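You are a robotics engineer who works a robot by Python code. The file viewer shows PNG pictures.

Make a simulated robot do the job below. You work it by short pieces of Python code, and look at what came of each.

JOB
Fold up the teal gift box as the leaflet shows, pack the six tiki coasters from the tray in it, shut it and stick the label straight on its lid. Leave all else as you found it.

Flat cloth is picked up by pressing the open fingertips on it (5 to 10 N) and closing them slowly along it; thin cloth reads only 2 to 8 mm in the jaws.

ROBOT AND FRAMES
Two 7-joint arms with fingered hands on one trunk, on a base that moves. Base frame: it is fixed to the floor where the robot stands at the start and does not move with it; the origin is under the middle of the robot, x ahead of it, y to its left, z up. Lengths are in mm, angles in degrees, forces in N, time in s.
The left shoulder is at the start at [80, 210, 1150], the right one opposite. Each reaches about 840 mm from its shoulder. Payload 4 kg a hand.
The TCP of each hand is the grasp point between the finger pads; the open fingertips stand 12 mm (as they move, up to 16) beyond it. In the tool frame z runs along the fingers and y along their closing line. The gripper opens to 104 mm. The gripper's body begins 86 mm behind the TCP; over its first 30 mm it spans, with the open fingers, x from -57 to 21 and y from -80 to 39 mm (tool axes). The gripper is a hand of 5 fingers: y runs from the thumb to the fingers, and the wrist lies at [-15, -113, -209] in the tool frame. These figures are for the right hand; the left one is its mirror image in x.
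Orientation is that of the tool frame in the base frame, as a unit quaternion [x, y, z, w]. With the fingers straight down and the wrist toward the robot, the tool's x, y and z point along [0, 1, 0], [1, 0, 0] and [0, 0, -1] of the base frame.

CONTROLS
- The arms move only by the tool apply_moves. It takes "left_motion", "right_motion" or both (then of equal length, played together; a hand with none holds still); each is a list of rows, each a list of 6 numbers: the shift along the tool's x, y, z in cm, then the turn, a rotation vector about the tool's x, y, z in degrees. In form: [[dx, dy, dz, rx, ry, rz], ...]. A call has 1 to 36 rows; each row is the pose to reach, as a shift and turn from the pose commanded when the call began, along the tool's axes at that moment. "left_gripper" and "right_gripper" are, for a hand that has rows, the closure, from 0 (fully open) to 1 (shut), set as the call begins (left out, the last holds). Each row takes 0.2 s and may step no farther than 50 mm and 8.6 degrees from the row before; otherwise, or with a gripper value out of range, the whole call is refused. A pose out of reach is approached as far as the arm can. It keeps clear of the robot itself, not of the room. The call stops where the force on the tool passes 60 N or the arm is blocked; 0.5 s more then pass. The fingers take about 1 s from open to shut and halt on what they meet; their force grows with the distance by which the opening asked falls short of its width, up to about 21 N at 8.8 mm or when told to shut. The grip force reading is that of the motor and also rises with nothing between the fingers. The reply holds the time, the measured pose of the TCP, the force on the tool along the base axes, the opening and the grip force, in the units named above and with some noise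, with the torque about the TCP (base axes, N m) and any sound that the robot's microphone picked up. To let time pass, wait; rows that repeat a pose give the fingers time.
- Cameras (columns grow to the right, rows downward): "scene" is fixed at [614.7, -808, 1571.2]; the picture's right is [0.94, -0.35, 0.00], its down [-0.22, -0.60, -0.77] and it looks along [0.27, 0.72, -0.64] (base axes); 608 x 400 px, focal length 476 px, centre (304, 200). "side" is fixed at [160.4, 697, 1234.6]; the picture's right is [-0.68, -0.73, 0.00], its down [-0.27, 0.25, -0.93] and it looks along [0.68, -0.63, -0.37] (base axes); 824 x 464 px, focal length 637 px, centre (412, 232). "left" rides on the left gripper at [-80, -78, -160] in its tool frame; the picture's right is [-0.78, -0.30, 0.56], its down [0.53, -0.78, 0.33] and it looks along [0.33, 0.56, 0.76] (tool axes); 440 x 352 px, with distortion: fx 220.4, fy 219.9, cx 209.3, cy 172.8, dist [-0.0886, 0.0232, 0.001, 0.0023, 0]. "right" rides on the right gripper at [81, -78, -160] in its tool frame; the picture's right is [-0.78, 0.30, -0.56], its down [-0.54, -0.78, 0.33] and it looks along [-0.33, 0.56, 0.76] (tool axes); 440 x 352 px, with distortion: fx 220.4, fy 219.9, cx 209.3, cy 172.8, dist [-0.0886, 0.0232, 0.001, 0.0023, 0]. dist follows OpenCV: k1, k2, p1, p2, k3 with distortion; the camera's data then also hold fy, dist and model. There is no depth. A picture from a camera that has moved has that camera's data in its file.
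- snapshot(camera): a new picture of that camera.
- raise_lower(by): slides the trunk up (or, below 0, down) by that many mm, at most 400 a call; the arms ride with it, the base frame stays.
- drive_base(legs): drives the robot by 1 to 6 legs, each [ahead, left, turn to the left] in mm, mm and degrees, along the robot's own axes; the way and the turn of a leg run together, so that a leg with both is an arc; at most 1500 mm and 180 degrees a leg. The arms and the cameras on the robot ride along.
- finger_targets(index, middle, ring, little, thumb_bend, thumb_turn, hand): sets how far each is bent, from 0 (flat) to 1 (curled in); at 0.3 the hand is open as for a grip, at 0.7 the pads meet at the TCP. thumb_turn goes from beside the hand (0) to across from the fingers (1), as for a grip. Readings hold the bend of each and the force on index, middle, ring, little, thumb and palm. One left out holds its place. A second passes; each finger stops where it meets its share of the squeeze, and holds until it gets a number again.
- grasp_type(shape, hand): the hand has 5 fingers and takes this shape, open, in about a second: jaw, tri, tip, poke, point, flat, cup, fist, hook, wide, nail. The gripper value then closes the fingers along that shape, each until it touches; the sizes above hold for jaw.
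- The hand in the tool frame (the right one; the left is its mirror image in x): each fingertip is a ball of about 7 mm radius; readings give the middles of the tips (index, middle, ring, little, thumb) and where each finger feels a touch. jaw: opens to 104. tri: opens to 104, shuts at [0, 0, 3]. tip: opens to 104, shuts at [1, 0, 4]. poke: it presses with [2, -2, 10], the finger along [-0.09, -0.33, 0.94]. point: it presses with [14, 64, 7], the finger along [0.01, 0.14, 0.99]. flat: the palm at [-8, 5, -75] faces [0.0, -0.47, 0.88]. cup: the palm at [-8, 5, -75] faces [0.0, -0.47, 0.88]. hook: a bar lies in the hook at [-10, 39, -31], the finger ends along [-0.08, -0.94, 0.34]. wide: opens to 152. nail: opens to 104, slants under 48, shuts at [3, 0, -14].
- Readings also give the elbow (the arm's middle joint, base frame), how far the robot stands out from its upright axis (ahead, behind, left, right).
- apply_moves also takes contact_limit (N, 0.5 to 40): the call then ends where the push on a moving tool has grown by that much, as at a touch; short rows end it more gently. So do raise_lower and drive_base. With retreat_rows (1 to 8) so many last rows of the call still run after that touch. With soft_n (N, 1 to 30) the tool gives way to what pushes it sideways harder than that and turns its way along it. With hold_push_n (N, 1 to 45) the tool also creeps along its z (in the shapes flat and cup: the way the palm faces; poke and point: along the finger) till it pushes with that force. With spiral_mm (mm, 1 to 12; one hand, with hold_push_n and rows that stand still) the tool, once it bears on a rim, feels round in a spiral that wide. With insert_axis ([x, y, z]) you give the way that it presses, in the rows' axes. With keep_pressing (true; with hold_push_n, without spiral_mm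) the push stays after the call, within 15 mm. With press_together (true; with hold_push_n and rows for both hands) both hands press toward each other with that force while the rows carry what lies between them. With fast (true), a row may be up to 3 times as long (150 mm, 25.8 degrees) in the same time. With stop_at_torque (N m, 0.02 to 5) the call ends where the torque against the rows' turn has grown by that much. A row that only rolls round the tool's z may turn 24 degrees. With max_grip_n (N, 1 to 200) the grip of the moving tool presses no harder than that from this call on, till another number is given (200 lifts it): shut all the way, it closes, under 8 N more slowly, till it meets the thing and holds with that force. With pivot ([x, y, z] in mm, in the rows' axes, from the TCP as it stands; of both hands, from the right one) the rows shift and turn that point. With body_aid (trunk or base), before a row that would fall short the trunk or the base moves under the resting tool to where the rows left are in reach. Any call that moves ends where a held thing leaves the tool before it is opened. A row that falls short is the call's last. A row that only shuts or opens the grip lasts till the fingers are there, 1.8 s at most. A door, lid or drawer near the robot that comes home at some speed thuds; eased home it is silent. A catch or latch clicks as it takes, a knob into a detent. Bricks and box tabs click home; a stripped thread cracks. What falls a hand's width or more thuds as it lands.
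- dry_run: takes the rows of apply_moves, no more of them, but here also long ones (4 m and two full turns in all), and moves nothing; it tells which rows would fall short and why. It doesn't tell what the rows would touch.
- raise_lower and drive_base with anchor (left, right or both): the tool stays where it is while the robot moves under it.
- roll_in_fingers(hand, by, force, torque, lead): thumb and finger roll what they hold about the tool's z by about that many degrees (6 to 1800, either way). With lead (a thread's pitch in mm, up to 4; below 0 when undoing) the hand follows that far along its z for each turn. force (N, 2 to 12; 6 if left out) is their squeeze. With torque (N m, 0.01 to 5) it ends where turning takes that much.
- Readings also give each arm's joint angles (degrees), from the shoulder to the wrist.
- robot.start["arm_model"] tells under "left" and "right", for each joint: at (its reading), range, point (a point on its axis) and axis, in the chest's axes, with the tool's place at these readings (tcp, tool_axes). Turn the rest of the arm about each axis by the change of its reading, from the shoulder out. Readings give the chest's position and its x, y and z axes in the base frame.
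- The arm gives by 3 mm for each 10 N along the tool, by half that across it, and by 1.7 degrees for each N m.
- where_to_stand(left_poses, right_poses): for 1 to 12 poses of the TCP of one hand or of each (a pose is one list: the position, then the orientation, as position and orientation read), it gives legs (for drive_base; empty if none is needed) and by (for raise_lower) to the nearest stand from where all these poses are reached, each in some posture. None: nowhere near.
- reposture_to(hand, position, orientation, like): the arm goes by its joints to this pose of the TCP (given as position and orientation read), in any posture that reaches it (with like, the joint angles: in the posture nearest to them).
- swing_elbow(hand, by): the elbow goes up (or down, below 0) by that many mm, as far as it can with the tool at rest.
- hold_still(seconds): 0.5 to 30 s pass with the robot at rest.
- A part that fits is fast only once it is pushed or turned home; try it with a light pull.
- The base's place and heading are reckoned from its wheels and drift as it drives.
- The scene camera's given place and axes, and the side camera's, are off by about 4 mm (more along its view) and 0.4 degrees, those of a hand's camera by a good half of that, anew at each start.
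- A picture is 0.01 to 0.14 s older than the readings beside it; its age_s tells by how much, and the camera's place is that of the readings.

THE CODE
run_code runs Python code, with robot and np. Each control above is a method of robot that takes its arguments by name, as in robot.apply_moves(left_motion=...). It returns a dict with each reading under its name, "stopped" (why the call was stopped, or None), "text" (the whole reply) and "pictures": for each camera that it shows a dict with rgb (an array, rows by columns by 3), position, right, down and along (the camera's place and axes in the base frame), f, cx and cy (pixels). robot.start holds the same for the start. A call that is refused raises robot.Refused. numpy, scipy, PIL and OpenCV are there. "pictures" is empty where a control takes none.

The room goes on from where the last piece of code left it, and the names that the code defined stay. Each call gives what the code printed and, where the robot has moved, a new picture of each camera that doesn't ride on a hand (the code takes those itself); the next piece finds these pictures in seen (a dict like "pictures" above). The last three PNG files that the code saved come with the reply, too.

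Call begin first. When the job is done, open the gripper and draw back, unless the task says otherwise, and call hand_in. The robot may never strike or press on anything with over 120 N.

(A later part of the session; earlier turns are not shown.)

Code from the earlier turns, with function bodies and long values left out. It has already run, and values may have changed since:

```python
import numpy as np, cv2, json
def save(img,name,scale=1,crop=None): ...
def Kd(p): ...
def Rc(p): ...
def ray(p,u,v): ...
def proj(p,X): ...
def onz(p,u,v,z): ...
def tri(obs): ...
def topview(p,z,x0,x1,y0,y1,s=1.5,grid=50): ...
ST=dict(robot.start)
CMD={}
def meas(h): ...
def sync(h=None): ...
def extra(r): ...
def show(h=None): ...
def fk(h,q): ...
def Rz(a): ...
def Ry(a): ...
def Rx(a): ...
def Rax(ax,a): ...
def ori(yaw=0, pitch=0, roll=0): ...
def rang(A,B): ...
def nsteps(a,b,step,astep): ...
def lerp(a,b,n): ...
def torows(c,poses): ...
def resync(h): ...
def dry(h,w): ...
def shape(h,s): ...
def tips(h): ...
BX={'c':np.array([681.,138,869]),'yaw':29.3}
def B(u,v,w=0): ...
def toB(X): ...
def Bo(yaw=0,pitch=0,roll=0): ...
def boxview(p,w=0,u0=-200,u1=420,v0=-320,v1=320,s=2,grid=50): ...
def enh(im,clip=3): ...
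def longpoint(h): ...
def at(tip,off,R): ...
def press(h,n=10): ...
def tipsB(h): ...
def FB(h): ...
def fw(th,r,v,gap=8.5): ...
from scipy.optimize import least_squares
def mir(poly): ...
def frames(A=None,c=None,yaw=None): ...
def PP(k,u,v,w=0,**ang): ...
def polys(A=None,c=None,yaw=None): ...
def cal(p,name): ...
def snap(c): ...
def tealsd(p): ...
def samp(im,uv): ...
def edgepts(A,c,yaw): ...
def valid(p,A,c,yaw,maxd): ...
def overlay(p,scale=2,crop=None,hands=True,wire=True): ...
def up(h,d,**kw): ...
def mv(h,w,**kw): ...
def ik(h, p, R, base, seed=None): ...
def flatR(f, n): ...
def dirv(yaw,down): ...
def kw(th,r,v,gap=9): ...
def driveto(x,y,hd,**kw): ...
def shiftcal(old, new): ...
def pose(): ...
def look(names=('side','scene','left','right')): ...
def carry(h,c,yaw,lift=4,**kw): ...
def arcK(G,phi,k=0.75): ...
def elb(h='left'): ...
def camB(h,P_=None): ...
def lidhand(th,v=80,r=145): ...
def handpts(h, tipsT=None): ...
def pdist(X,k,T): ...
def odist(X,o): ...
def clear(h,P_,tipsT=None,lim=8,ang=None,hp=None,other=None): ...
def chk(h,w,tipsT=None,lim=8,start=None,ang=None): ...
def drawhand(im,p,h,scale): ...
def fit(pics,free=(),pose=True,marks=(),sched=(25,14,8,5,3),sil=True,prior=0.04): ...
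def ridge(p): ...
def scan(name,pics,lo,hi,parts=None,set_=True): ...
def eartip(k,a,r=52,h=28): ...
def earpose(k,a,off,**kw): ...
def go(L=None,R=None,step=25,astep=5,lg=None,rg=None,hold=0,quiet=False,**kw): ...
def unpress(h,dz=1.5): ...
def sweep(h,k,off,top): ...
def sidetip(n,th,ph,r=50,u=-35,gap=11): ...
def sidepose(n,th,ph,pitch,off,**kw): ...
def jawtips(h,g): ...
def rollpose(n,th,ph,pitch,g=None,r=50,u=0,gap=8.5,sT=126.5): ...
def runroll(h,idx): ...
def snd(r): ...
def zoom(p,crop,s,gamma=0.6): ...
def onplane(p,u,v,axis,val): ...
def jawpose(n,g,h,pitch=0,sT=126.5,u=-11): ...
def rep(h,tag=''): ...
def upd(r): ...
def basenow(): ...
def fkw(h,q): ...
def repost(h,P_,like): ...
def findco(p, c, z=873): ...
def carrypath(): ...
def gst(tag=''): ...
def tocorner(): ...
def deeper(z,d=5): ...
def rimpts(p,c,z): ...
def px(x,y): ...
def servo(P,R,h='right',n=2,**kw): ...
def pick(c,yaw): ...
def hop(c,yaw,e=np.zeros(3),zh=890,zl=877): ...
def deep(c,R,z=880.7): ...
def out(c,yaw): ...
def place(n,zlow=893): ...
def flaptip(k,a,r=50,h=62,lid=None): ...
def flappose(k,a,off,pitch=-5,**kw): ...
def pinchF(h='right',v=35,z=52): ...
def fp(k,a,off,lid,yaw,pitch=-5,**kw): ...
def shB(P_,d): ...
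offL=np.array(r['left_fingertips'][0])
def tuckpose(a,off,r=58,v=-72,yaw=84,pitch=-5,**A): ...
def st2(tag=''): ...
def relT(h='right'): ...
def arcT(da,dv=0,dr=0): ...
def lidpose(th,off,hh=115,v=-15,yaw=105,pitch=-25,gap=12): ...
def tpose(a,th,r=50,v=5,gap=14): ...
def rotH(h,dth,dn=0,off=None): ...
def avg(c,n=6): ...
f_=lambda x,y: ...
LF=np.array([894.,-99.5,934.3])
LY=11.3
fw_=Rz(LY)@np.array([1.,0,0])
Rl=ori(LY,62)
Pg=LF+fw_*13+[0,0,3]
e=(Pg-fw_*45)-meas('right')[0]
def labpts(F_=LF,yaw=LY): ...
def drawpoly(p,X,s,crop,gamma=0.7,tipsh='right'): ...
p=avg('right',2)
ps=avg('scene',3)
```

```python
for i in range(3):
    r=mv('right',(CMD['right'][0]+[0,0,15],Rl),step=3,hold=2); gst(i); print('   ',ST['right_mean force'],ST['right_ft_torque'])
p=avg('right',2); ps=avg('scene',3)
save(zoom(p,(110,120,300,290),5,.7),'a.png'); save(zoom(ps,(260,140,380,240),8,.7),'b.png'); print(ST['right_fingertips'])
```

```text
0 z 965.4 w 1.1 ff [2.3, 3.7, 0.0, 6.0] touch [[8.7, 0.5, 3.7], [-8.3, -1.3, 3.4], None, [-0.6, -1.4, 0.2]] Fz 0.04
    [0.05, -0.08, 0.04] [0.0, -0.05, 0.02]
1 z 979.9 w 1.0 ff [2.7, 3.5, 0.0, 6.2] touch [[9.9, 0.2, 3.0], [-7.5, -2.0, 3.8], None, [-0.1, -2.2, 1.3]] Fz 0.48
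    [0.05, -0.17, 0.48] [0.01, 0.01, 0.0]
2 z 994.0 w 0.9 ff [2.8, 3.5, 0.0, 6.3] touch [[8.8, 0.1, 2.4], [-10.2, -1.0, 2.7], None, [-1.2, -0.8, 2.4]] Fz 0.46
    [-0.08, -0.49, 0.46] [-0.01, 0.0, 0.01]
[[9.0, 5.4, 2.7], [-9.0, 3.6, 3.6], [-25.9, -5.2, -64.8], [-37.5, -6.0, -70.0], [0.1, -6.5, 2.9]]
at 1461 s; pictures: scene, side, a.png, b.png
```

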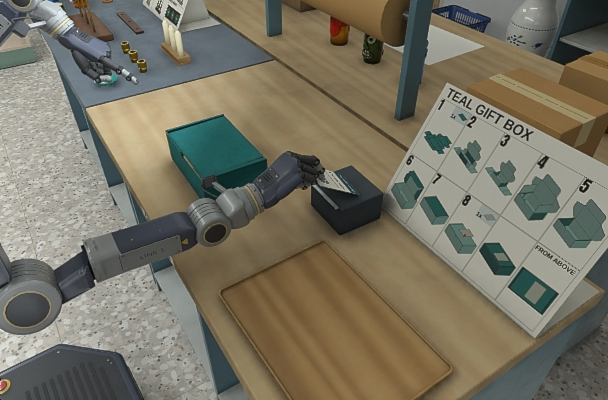

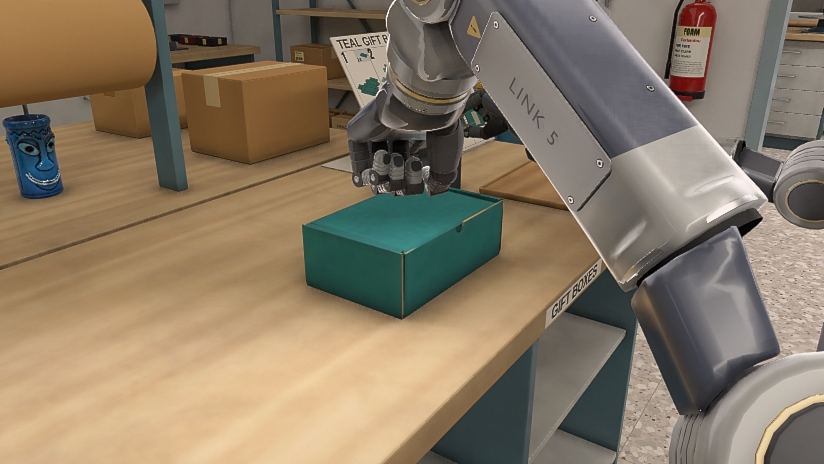

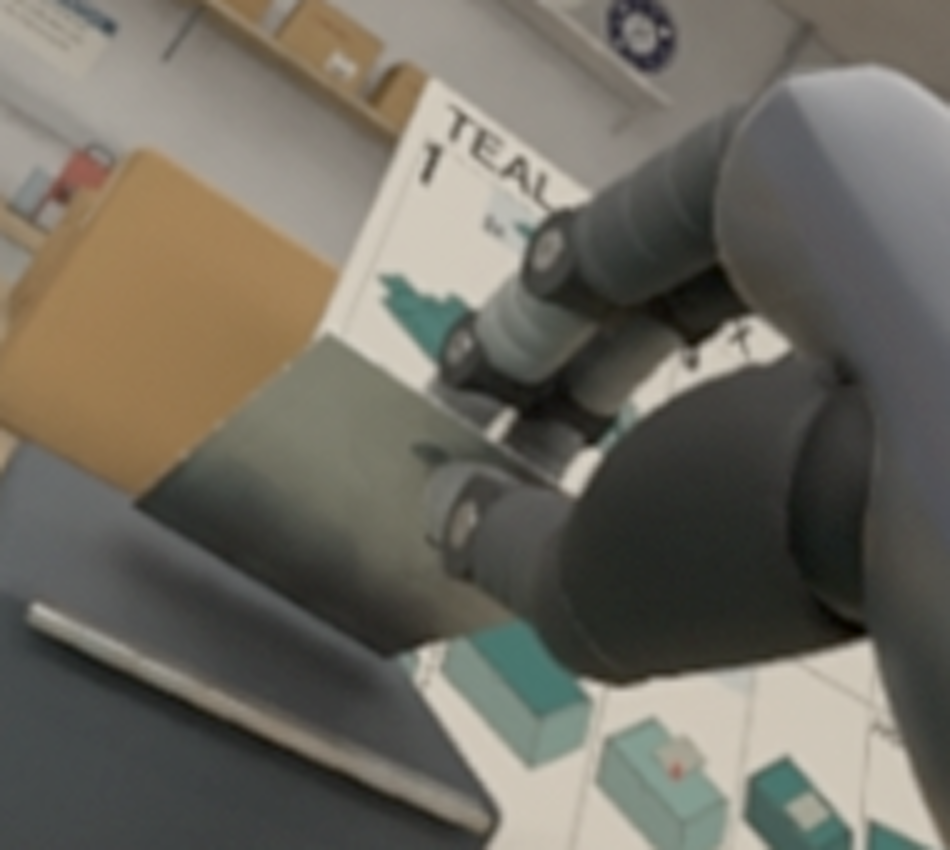

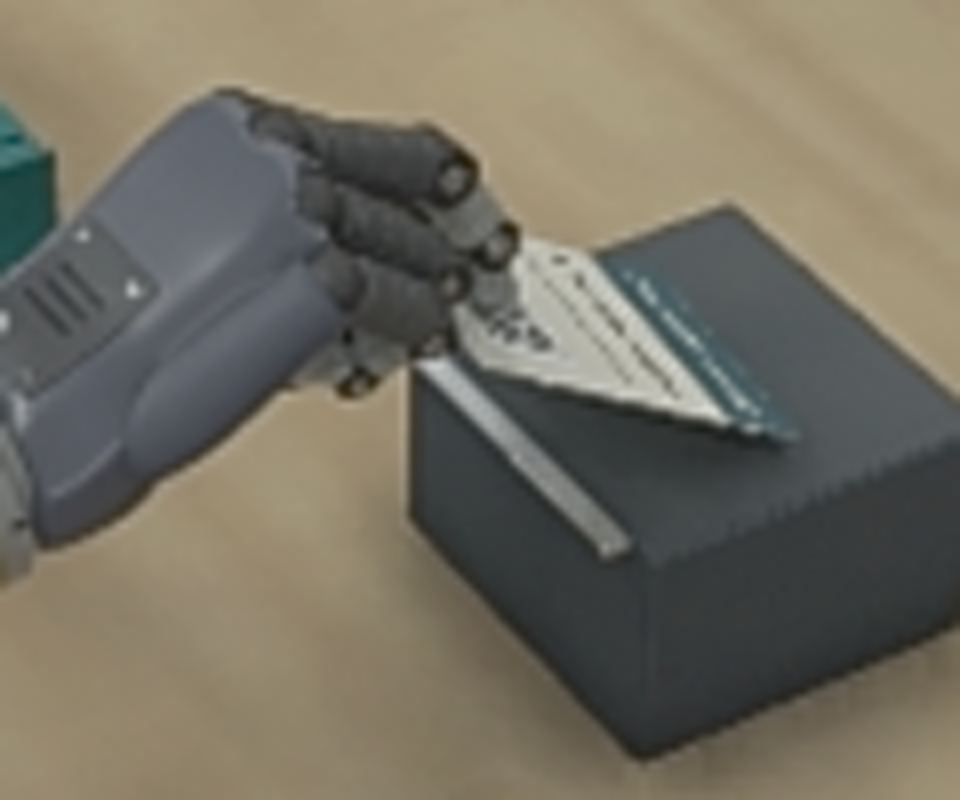

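```python
pics=look(); fit(pics[:2],[],sched=(5,3))
Rq=Bo(0,76)
w=[(CMD['right'][0]+[-20,0,50],ori(LY,68)),(B(-60,-120,185),Rq),(B(-55,-20,165),Rq)]
chk('right',w,lim=25)
print(clear('right',(B(-45,-20,110),Rq),lim=30), dry('right',w+[(B(-45,-20,105),Rq)]).split('\n')[0])
e,q,el=ik('right',B(-45,-20,110),Rq,basenow(),ST['right_joint angles']); print(q.round(),toB(el).round(),toB(B(-45,-20,110)+Rq@np.array([-15,-113,-209])), 'edge u',-(0.977*BX['c'][0]+0.215*BX['c'][1]-557))
```

```text
fit c [743.7 162.7 862. ] yaw 11.1 {} n [189, 180] rms 0.54
{'F': (2, 'thumb2'), 'lid': (8, 'thumb2'), 'T': (8, 'thumb2')} every row is in reach
[  6.   8. -49.  70.  56.  58. -54.] [-482. -246.  106.] [-275.1  -35.    50.9] edge u -204.6338348139526
at 1461 s; pictures: scene, side
```

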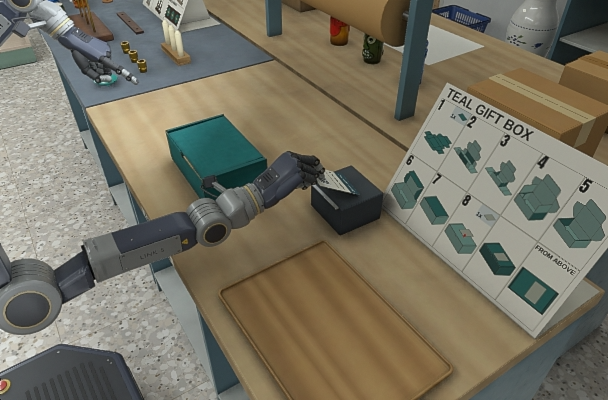

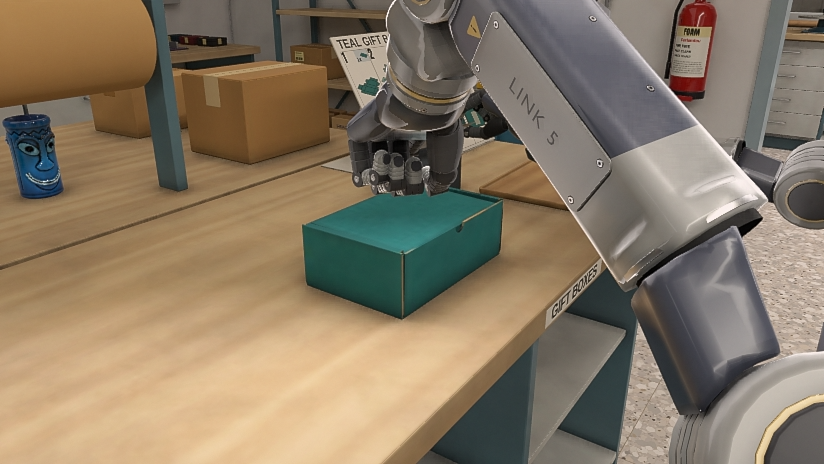

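```python
Rq=Bo(0,74)
mv('right',[(CMD['right'][0]+[-20,0,50],ori(LY,68)),(B(-60,-120,185),Rq),(B(-50,-20,165),Rq)],step=12,astep=3,hold=3); gst('over'); print(ST['right_joint angles'],toB(ST['right_elbow']))
Pl=at(B(20,110,190),offL,Bo(-70,-20)); chk('left',Pl,lim=20)
mv('left',Pl,step=15,hold=3); print(ST['left_joint angles'],elb())
pics=[avg(c,3) for c in('side','scene','left','right')]
save(pics[2]['rgb'],'a.png',2.5); save(zoom(pics[3],(110,120,300,290),5,.7),'b.png'); save(zoom(pics[1],(150,90,290,220),7,.8),'c.png')
```

```text
over z 1026.3 w 0.5 ff [2.8, 3.4, 0.1, 6.2] touch [[8.6, -0.3, 2.8], [-8.9, -2.6, 3.2], None, [0.1, -1.5, 1.3]] Fz 0.12
[73.5, -13.8, -96.6, 84.0, 32.6, 38.1, -50.9] [-550.9 -174.3  112.8]
[19.8, 81.2, -57.3, 43.6, 73.7, -95.2, -55.0] (array([-277.,  323.,  351.]), 373)
at 1472 s; pictures: scene, side, a.png, b.png, c.png
```

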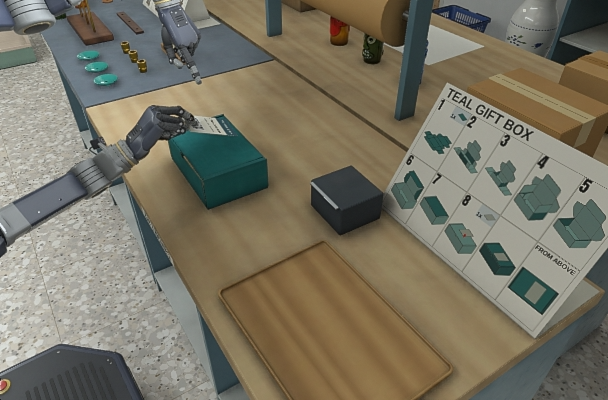

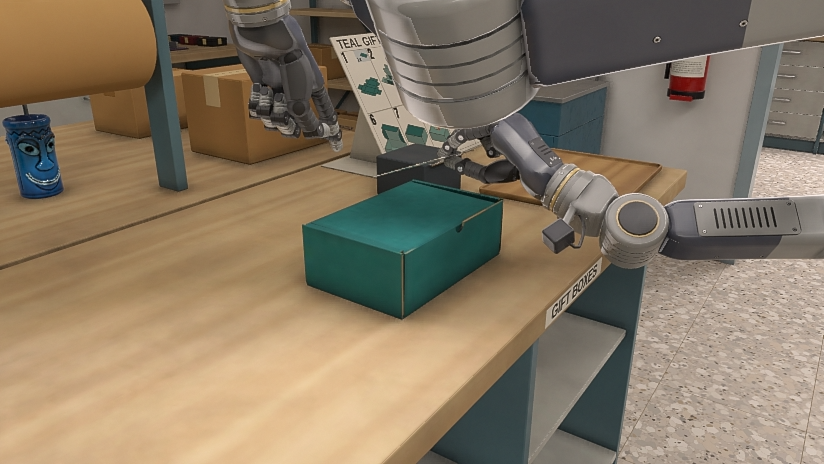

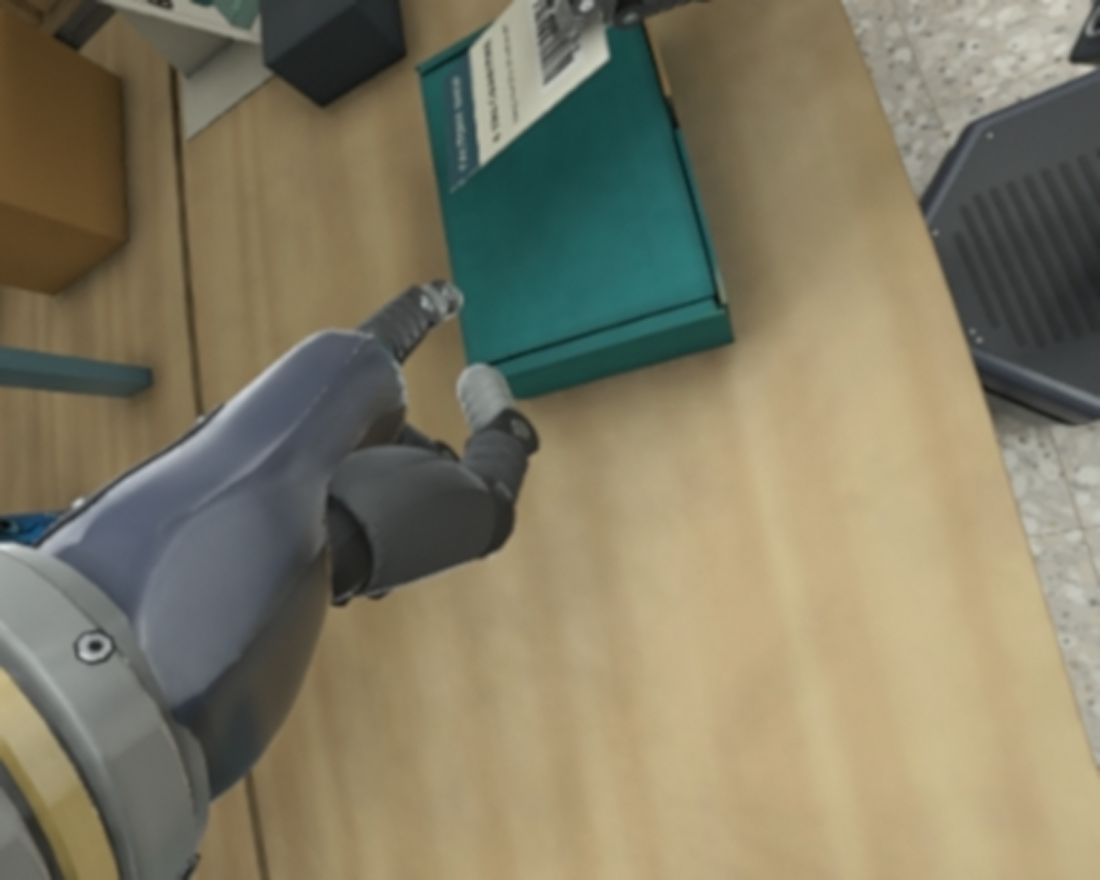

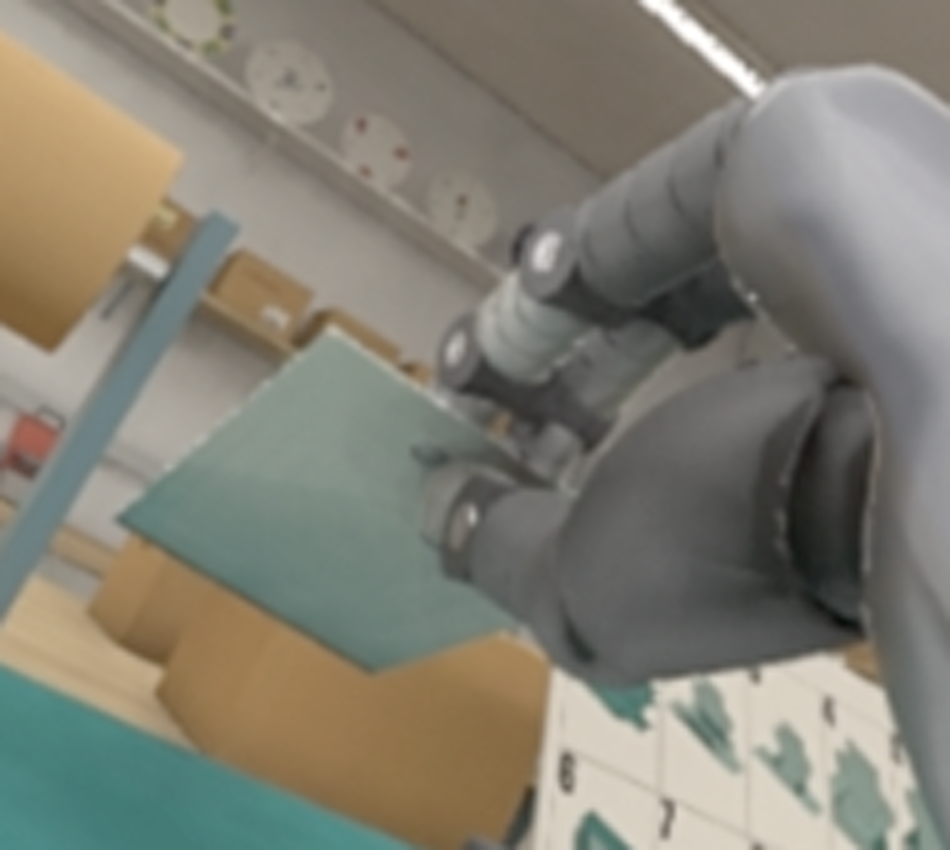

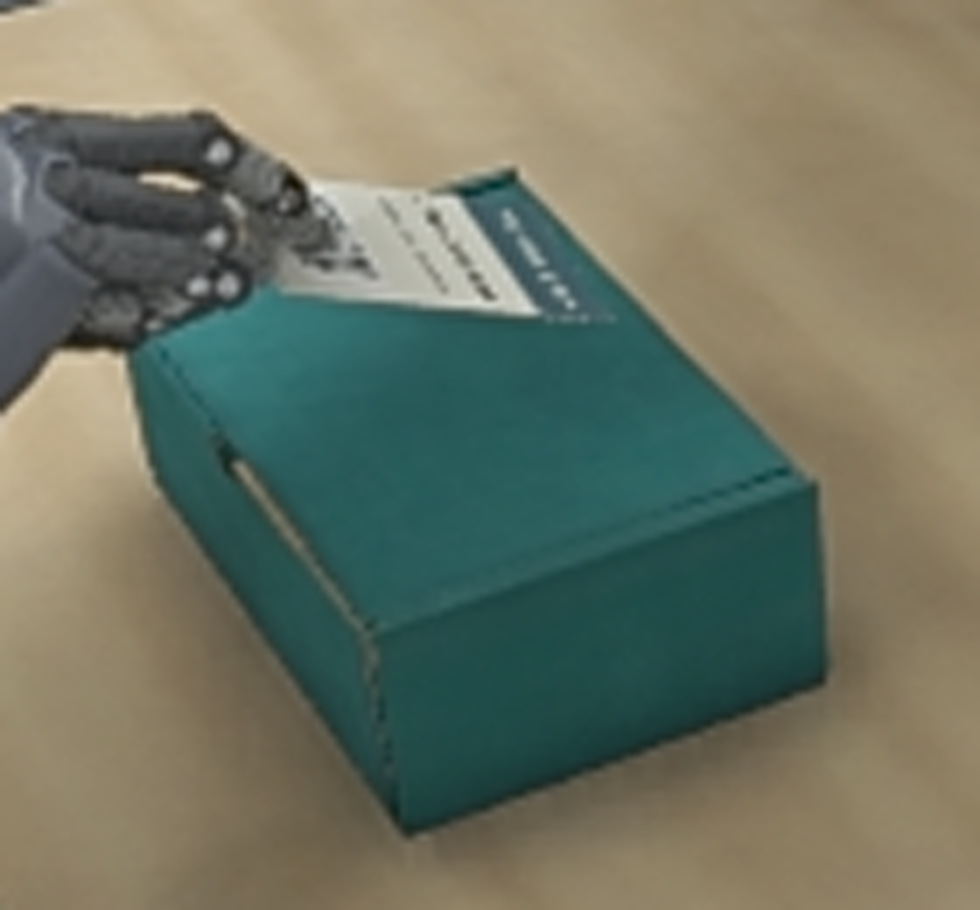

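```python
def zp(x,y,s,c=(0,0)): return np.array([(x+.5)/s-.5+c[0],(y+.5)/s-.5+c[1]])
LL,LW,LB=116.,38.3,88.5
def labfit(obs,x0=None,fitsize=False):
    def un(x): return B(*x[:3]),Rz(BX['yaw'])@Rz(x[3])@Ry(x[4])@Rx(x[5])
    def res(x):
        t,R_=un(x); return np.concatenate([w_*(proj(p,t+R_@np.array([q[0]-LL/2,q[1],0]))[0]-px) for p,q,px,w_ in obs])
    s=least_squares(res,x0 if x0 is not None else [0,-20,140,0,20,0]); print('label centre',s.x[:3].round(1),'yaw,pitch,roll',s.x[3:].round(1),'res',np.abs(s.fun).max().round(2),np.sqrt(np.mean(s.fun**2)).round(2)); return un(s.x)
oR=[(pics[3],(0,LW),zp(328,328,5,(110,120)),1),(pics[3],(LL,LW),zp(117,517,5,(110,120)),1),(pics[3],(LL,-LW),zp(373,674,5,(110,120)),1)]
oL=[(pics[2],q,zp(*px,2.5),1) for q,px in(((LL,LW),(450,193)),((LL,-LW),(450,77)),((0,LW),(609,59)),((LB,LW),(480,166)),((LB,-LW),(469,47)))]
oS=[(pics[1],q,zp(*px,7,(150,90)),1) for q,px in(((LL,-LW),(613,322)),((LB,-LW),(546,319)),((LB,LW),(459,195)),((0,-LW),(278,292)))]
old=pose()
for nm,ps_ in(('fixed',pics[:2]),('left',[pics[2]]),('right',[pics[3]])):
    BX['c'],BX['yaw']=old[0].copy(),old[1]; print(nm,end=' '); fit(ps_,[],sched=(5,3))
BX['c'],BX['yaw']=old[0].copy(),old[1]; fit(pics[:3],[],sched=(5,3))
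for o in(oR,oL,oS+oL,oR+oL+oS): t,R_=labfit(o)
pm,Rm=meas('right'); print('in tool',(t-pm)@Rm,Rm.T@R_)
save(overlay(pics[2],2.5),'a.png')
```

```text
fixed fit c [744.  162.2 862. ] yaw 11.4 {} n [186, 214] rms 0.71
left fit c [747.2 161.9 862. ] yaw 11.9 {} n [222] rms 1.01
right fit c [740.5 161.1 862. ] yaw 12.4 {} n [83] rms 0.46
fit c [745.3 161.4 862. ] yaw 11.3 {} n [184, 215, 216] rms 0.99
label centre [ -7.5 -18.  145.5] yaw,pitch,roll [-2.8 21.5  4.1] res 0.0 0.0
label centre [-11.8 -14.9 150.3] yaw,pitch,roll [-4.3 24.2  3.2] res 1.62 0.76
label centre [-10.8 -17.8 146.7] yaw,pitch,roll [-3.7 23.   3.7] res 1.81 0.73
label centre [-10.6 -17.8 145.8] yaw,pitch,roll [-3.2 21.9  3.7] res 2.39 0.84
in tool [-2.3 -6.6 46. ] [[-0.   1.  -0.1]
 [-0.1  0.1  1. ]
 [ 1.   0.1  0.1]]
at 1472 s; pictures: a.png
```

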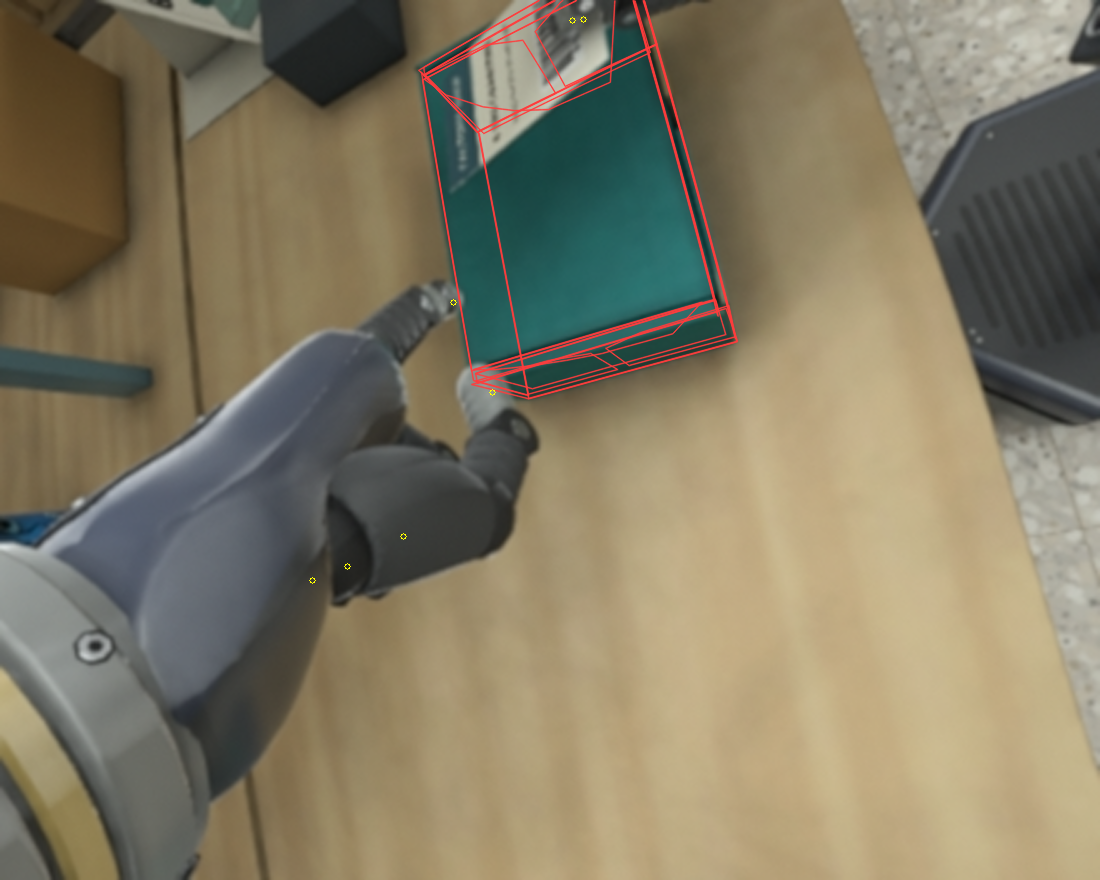

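```python
tL=(t-pm)@Rm; RLt=Rm.T@R_
def toolfor(far,pitch,yaw=0,roll=0):
    Rl_=Rz(BX['yaw'])@Rz(yaw)@Ry(pitch)@Rx(roll); c=B(*far)-Rl_@np.array([LL/2,0,0]); Rt=Rl_@RLt.T; return (c-Rt@tL,Rt)
print(toB(PP('lid',160.5+18,0,-3)),toB(PP('lid',160.5+130,0,-3)))
Pa=toolfor((59,-20,93),27); print(toB(Pa[0]),clear('right',Pa,lim=30))
mv('right',Pa,step=5,astep=2,hold=3); gst('hover'); print(toB(meas('right')[0]),ST['right_joint angles'])
Pl=at(B(55,30,135),offL,Bo(-70,-20)); chk('left',Pl,lim=20)
mv('left',Pl,step=10,hold=3); print(ST['left_joint angles'],elb())
pics=[avg(c,3) for c in('side','scene','left','right')]
save(zoom(pics[2],(130,0,330,170),5,.7),'a.png'); save(zoom(pics[3],(110,120,300,290),5,.7),'b.png'); save(zoom(pics[1],(150,90,290,220),7,.8),'c.png')
```

```text
[57.7 -0.  84.2] [-54.2  -0.   79.3]
[-33.5 -19.8 141.6] {}
hover z 1003.2 w 0.5 ff [3.0, 3.3, 0.0, 6.3] touch [[8.4, 0.7, 3.1], [-8.9, -2.0, 3.2], None, [0.5, -1.7, 2.4]] Fz -0.03
[-34.7 -17.8 141.2] [78.5, -11.3, -98.7, 84.1, 31.5, 28.4, -48.3]
[4.5, 79.9, -57.4, 27.3, 70.4, -85.3, -56.1] (array([-255.,  254.,  345.]), 446)
at 1478 s; pictures: scene, side, a.png, b.png, c.png
```

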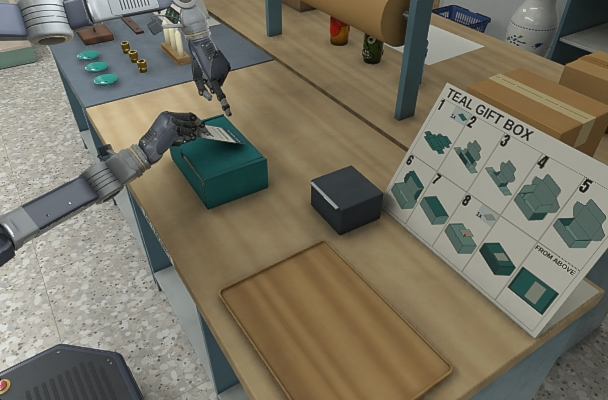

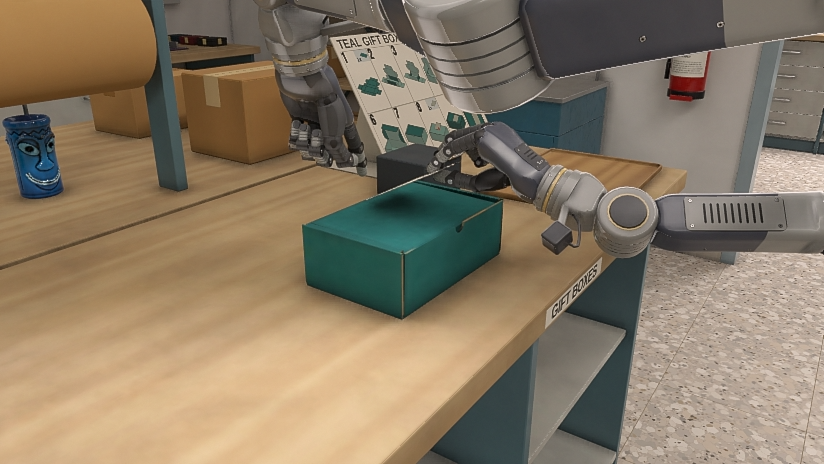

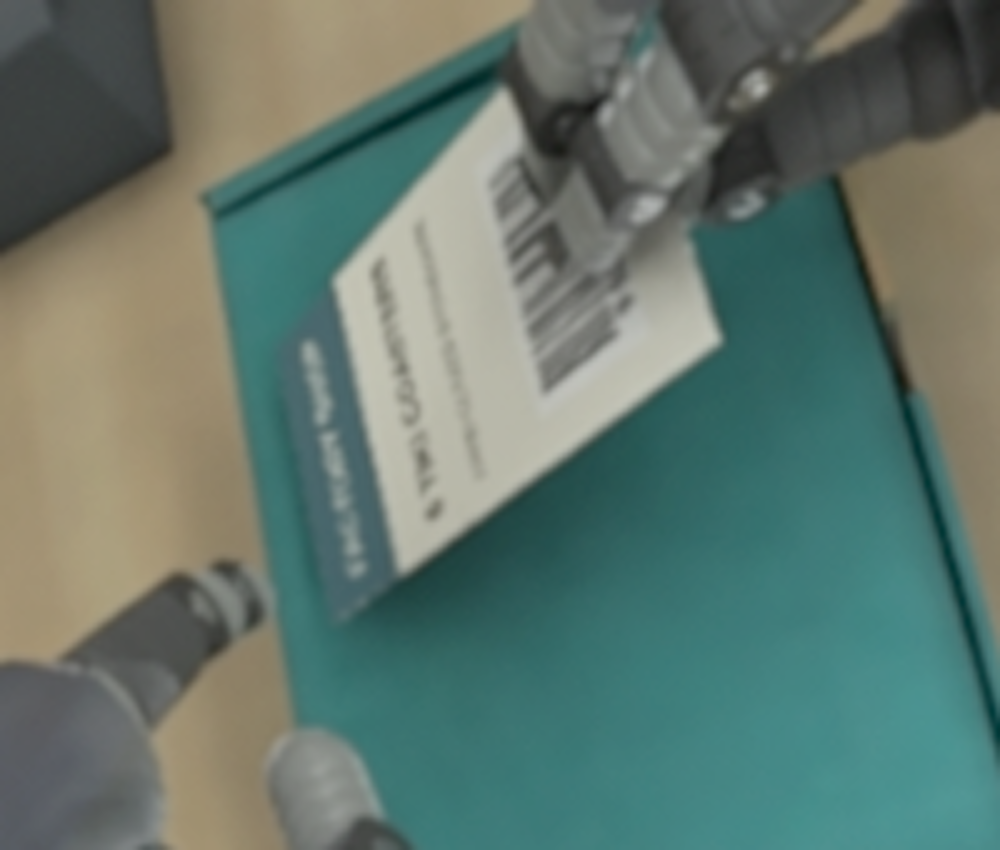

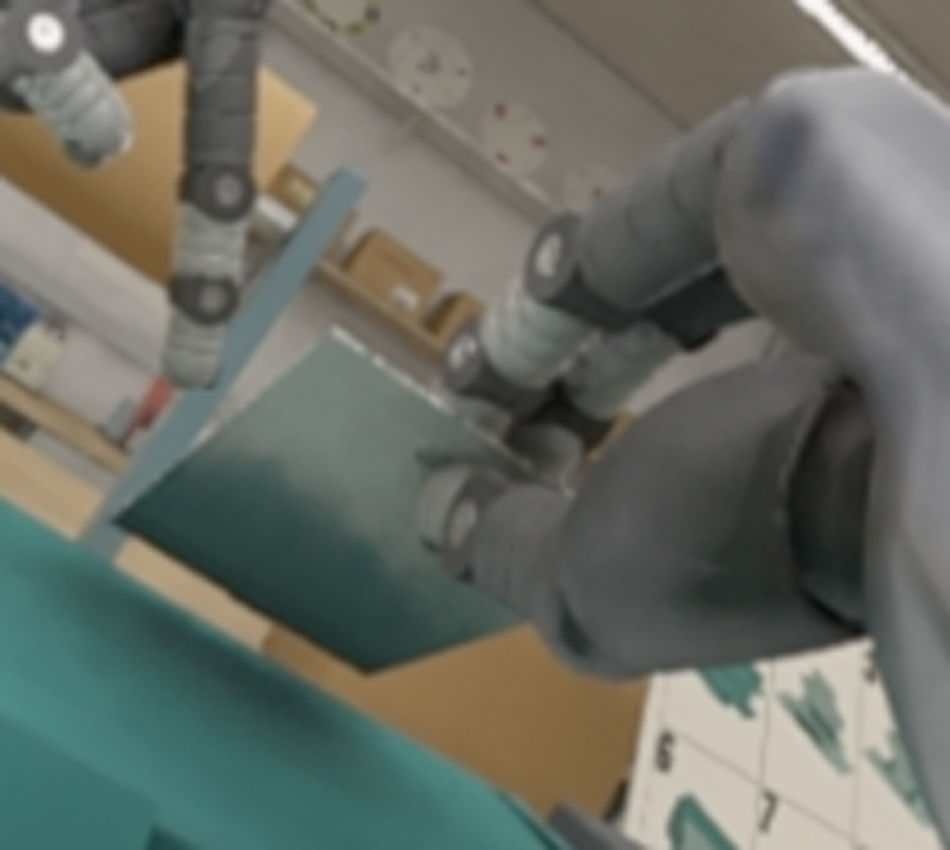

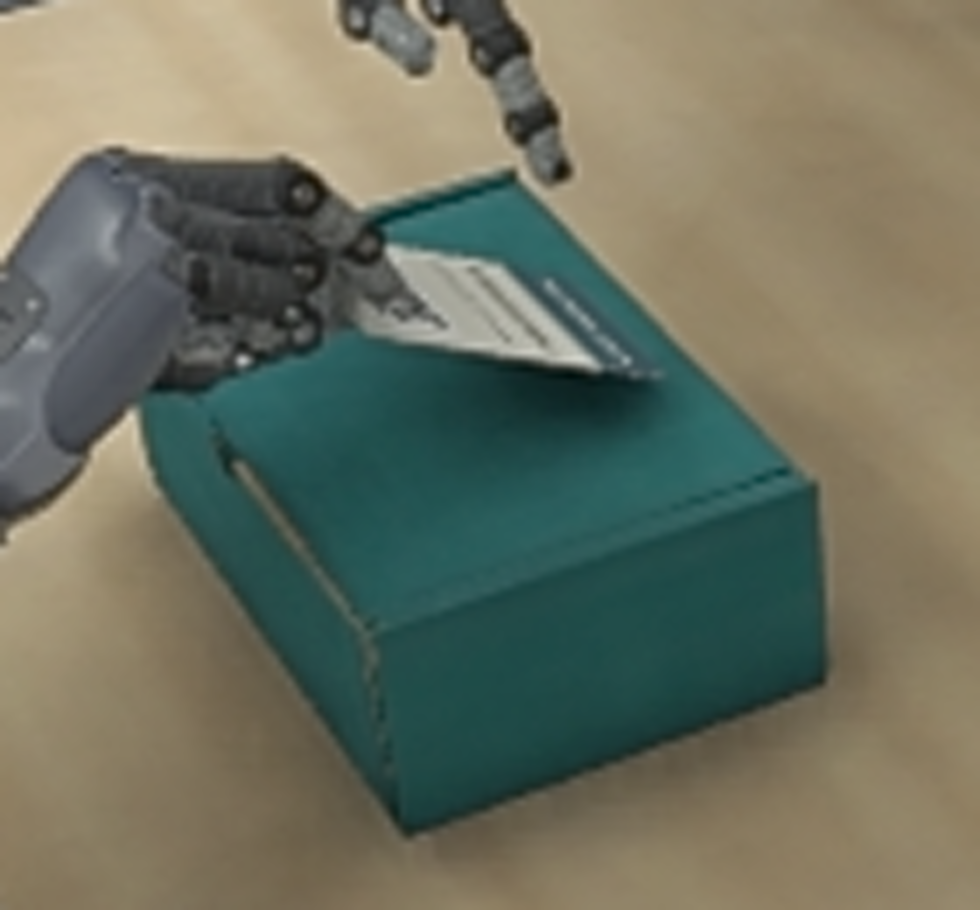

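```python
oR=[(pics[3],(0,LW),zp(333,328,5,(110,120)),1),(pics[3],(LL,LW),zp(111,520,5,(110,120)),1),(pics[3],(LL,-LW),zp(368,677,5,(110,120)),1)]
oL=[(pics[2],q,zp(*px,5,(130,0)),1) for q,px in(((LL,LW),(337,625)),((LL,-LW),(279,345)),((0,LW),(724,343)),((LB,LW),(398,577)),((LB,-LW),(333,276)))]
oS=[(pics[1],q,zp(*px,7,(150,90)),1) for q,px in(((LL,-LW),(664,377)),((LB,-LW),(601,375)),((LB,LW),(502,263)),((0,-LW),(358,332)))]
old=pose()
def rest_(): BX['c'],BX['yaw']=old[0].copy(),old[1]
def farof(t,R_): return [toB(t+R_@np.array([LL/2,y,0])).round(1) for y in(LW,-LW)]
for nm,ps_,o in(('left',[pics[2]],oL),('scene',pics[:2],oS),('right',[pics[3]],oR),('all',pics[:3],oL+oS+oR)):
    rest_(); print(nm,end=' '); fit(ps_,[],sched=(5,3)); t,R_=labfit(o,[5,-20,120,0,27,0]); print('   far',farof(t,R_))
    if nm=='left': save(overlay(pics[2],2.5),'a.png')
rest_()
```

```text
left fit c [748.5 163.7 862. ] yaw 11.5 {} n [144] rms 0.96
label centre [  4.5 -20.2 121.7] yaw,pitch,roll [ 0.2 28.6 -1.1] res 0.65 0.32
   far [array([54.9, 18.3, 93.3]), array([ 55.9, -58.3,  94.6])]
scene fit c [744.1 161.9 862. ] yaw 11.5 {} n [176, 206] rms 0.73
label centre [  9.7  -8.3 113. ] yaw,pitch,roll [ 0.5 27.5  1.2] res 0.7 0.39
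   far [array([61.2, 30.4, 86.9]), array([ 61.1, -46.2,  85.5])]
right fit c [745.9 162.3 862. ] yaw 11.3 {} n [88] rms 0.33
label centre [  7.1 -20.1 119.7] yaw,pitch,roll [ 1.2 27.1  0.5] res 0.0 0.0
   far [array([58.1, 19.2, 93.6]), array([ 59.4, -57.4,  93. ])]
all fit c [744.9 162.8 862. ] yaw 11.2 {} n [173, 204, 140] rms 1.05
label centre [  7.8 -20.6 120. ] yaw,pitch,roll [ 0.9 27.4  0.2] res 2.09 0.8
   far [array([58.8, 18.5, 93.5]), array([ 59.8, -58.1,  93.2])]
at 1478 s; pictures: a.png
```

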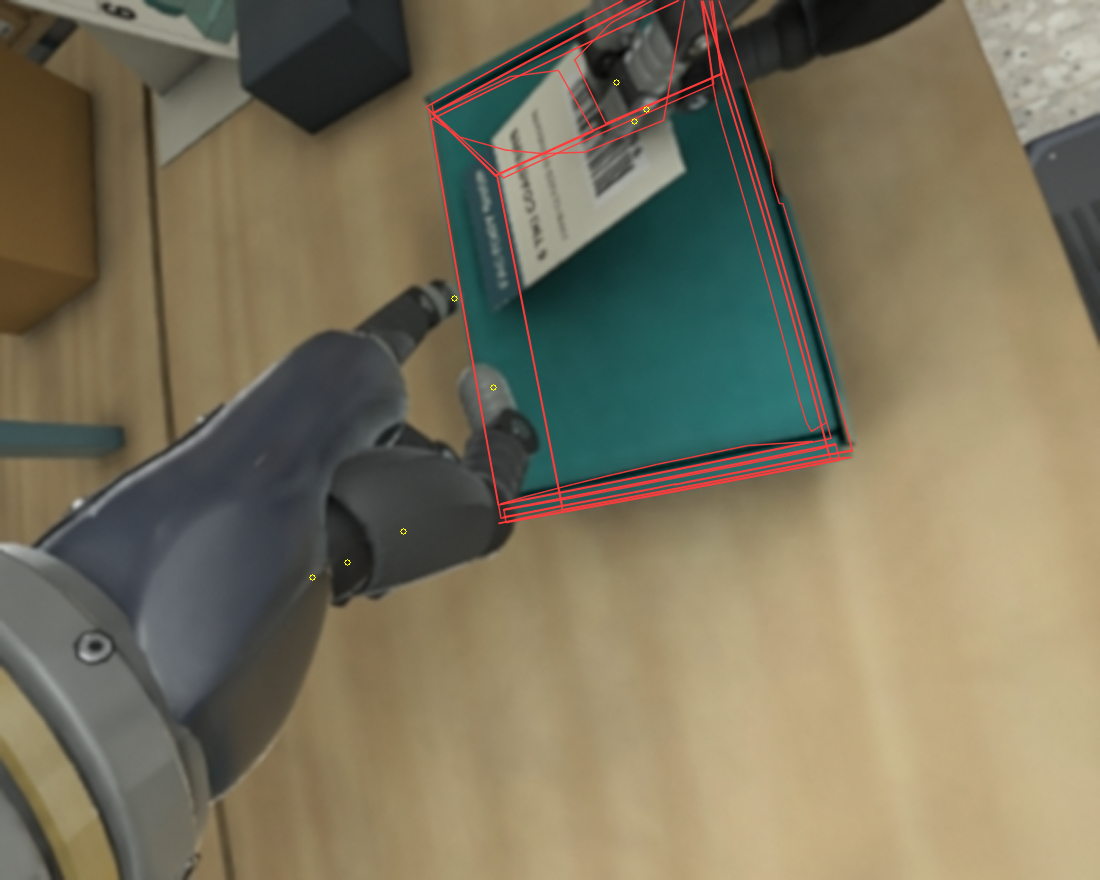

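```python
P1=(CMD['right'][0].copy(),CMD['right'][1].copy()); c1=toB(P1[0]); m1=toB(meas('right')[0]); print(c1,m1)
vax=Rz(BX['yaw'])[:,1]; farB=np.array([58.5,84.3]); D=104.3
def arcp(p_,dpitch):
    m=np.array([farB[0]-D*np.cos(np.radians(p_)),m1[1],farB[1]+D*np.sin(np.radians(p_))])
    return (B(*(m+c1-m1)),Rz(-0.5)@Rax(vax,dpitch)@P1[1])
for p_,dp in((27.2,0),(18,2),(14,3),(12,5),(10,6)):
    P_=arcp(p_,dp); print(p_,dp,toB(P_[0]).round(1),clear('right',P_,lim=20), dry('right',P_).split('\n')[0])
mv('right',arcp(27.2,0),step=1.5,hold=3); gst('edge'); print(toB(meas('right')[0]),ST['right_mean force'],ST['right_ft_torque'])
mv('right',[arcp(24,1),arcp(20,2)],step=1.5,hold=3); gst('20'); print(toB(meas('right')[0]),ST['right_mean force'],ST['right_ft_torque'])
pics=[avg(c,3) for c in('side','scene','left','right')]
save(zoom(pics[2],(130,0,330,170),5,.7),'a.png'); save(zoom(pics[3],(110,120,300,290),5,.7),'b.png'); save(zoom(pics[0],(340,130,560,260),4.5,.7),'c.png')
```

```text
[-33.5 -19.8 141.6] [-34.5 -18.4 141.1]
27.2 0 [-33.2 -19.8 132.5] {} every row is in reach
18 2 [-39.7 -19.8 117.1] {'F': (15, 'thumb2'), 'lid': (19, 'thumb2'), 'T': (20, 'thumb2')} every row is in reach
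14 3 [-41.7 -19.8 110.1] {'F': (8, 'thumb2'), 'lid': (13, 'thumb2'), 'T': (14, 'thumb2')} every row is in reach
12 5 [-42.5 -19.8 106.5] {'F': (6, 'thumb2'), 'lid': (11, 'thumb2'), 'T': (12, 'thumb2')} every row is in reach
10 6 [-43.2 -19.8 102.9] {'F': (3, 'thumb2'), 'lid': (8, 'thumb2'), 'T': (8, 'thumb2')} every row is in reach
edge z 993.7 w 0.1 ff [3.1, 4.0, 0.0, 7.0] touch [[7.1, -1.0, 3.3], [-7.9, -1.3, 3.3], None, [-1.0, -1.5, 3.6]] Fz -0.05
[-35.1 -19.7 131.7] [-0.01, -0.08, -0.05] [0.0, 0.01, 0.04]
20 z 982.9 w 0.1 ff [2.9, 3.8, 0.0, 6.6] touch [[8.6, -1.3, 3.7], [-8.6, -2.0, 3.7], None, [-0.4, -2.1, 1.7]] Fz 0.36
[-40.9 -19.5 120.9] [-0.27, -0.32, 0.36] [0.02, -0.01, 0.03]
at 1483 s; pictures: scene, side, a.png, b.png, c.png
```

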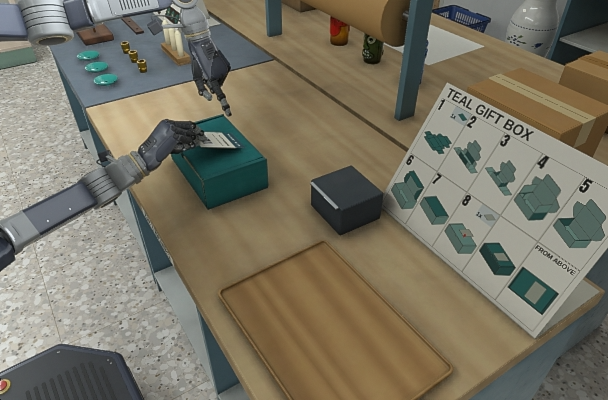

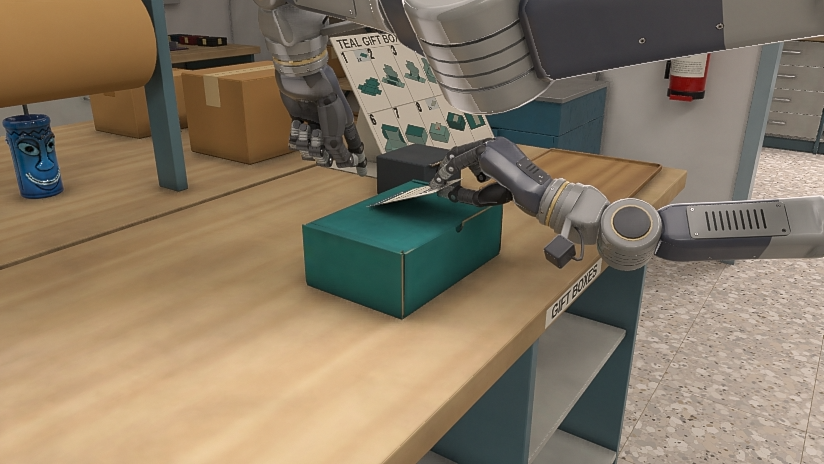

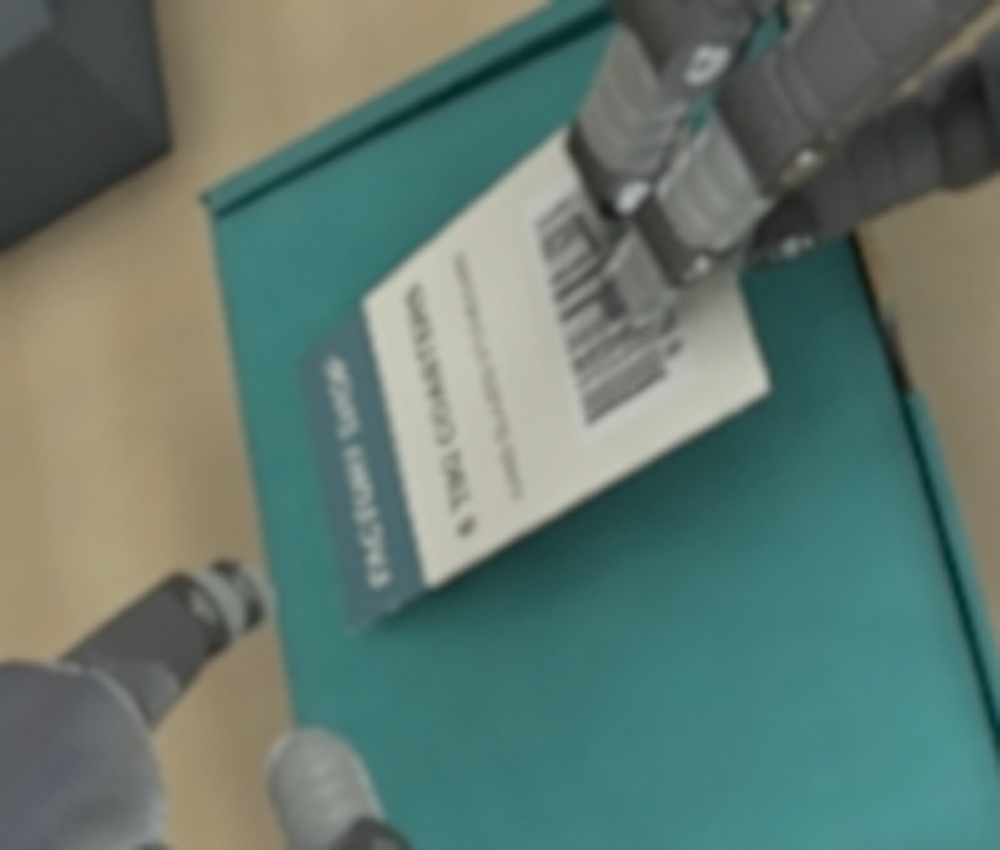

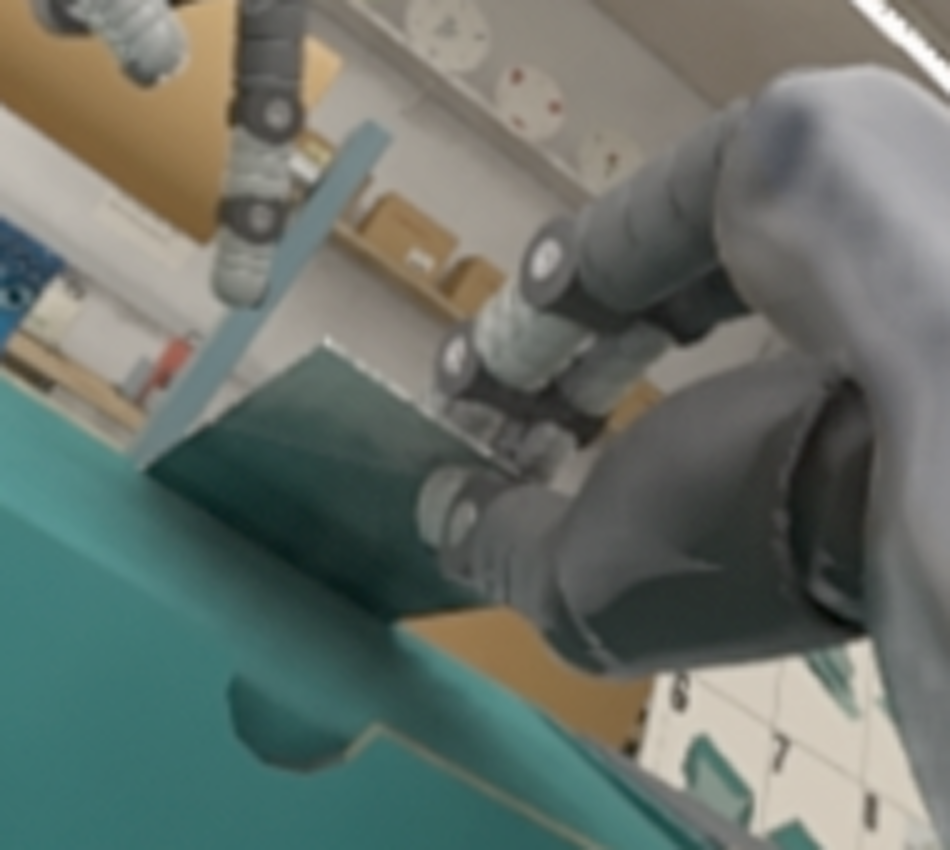

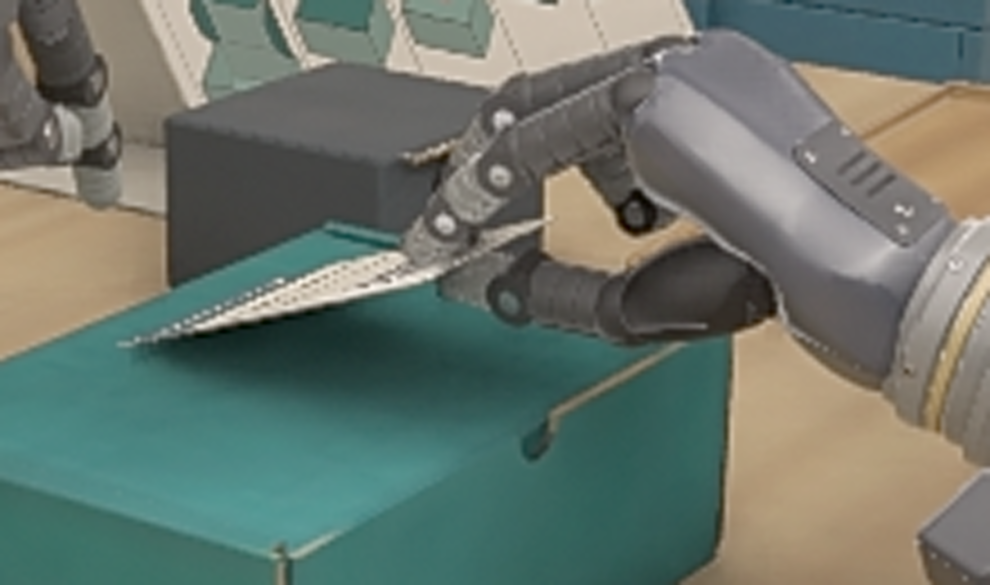

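```python
oL=[(pics[2],q,zp(*px,5,(130,0)),1) for q,px in(((LL,LW),(349,633)),((LL,-LW),(300,357)),((0,LW),(772,388)),((LB,LW),(428,590)),((LB,-LW),(362,300)))]
t,R_=labfit(oL,[5,-20,110,0,20,0]); print(farof(t,R_))
im=boxview(pics[2],85,-100,100,-140,140,4,20); im=(255*(im/255.)**0.7).astype(np.uint8); save(im,'a.png')
```

```text
label centre [  5.2 -18.8 106.6] yaw,pitch,roll [ 0.2 22.2 -0.6] res 0.61 0.38
[array([58.6, 19.7, 84.3]), array([ 59.1, -56.9,  85.1])]
at 1483 s; pictures: a.png
```

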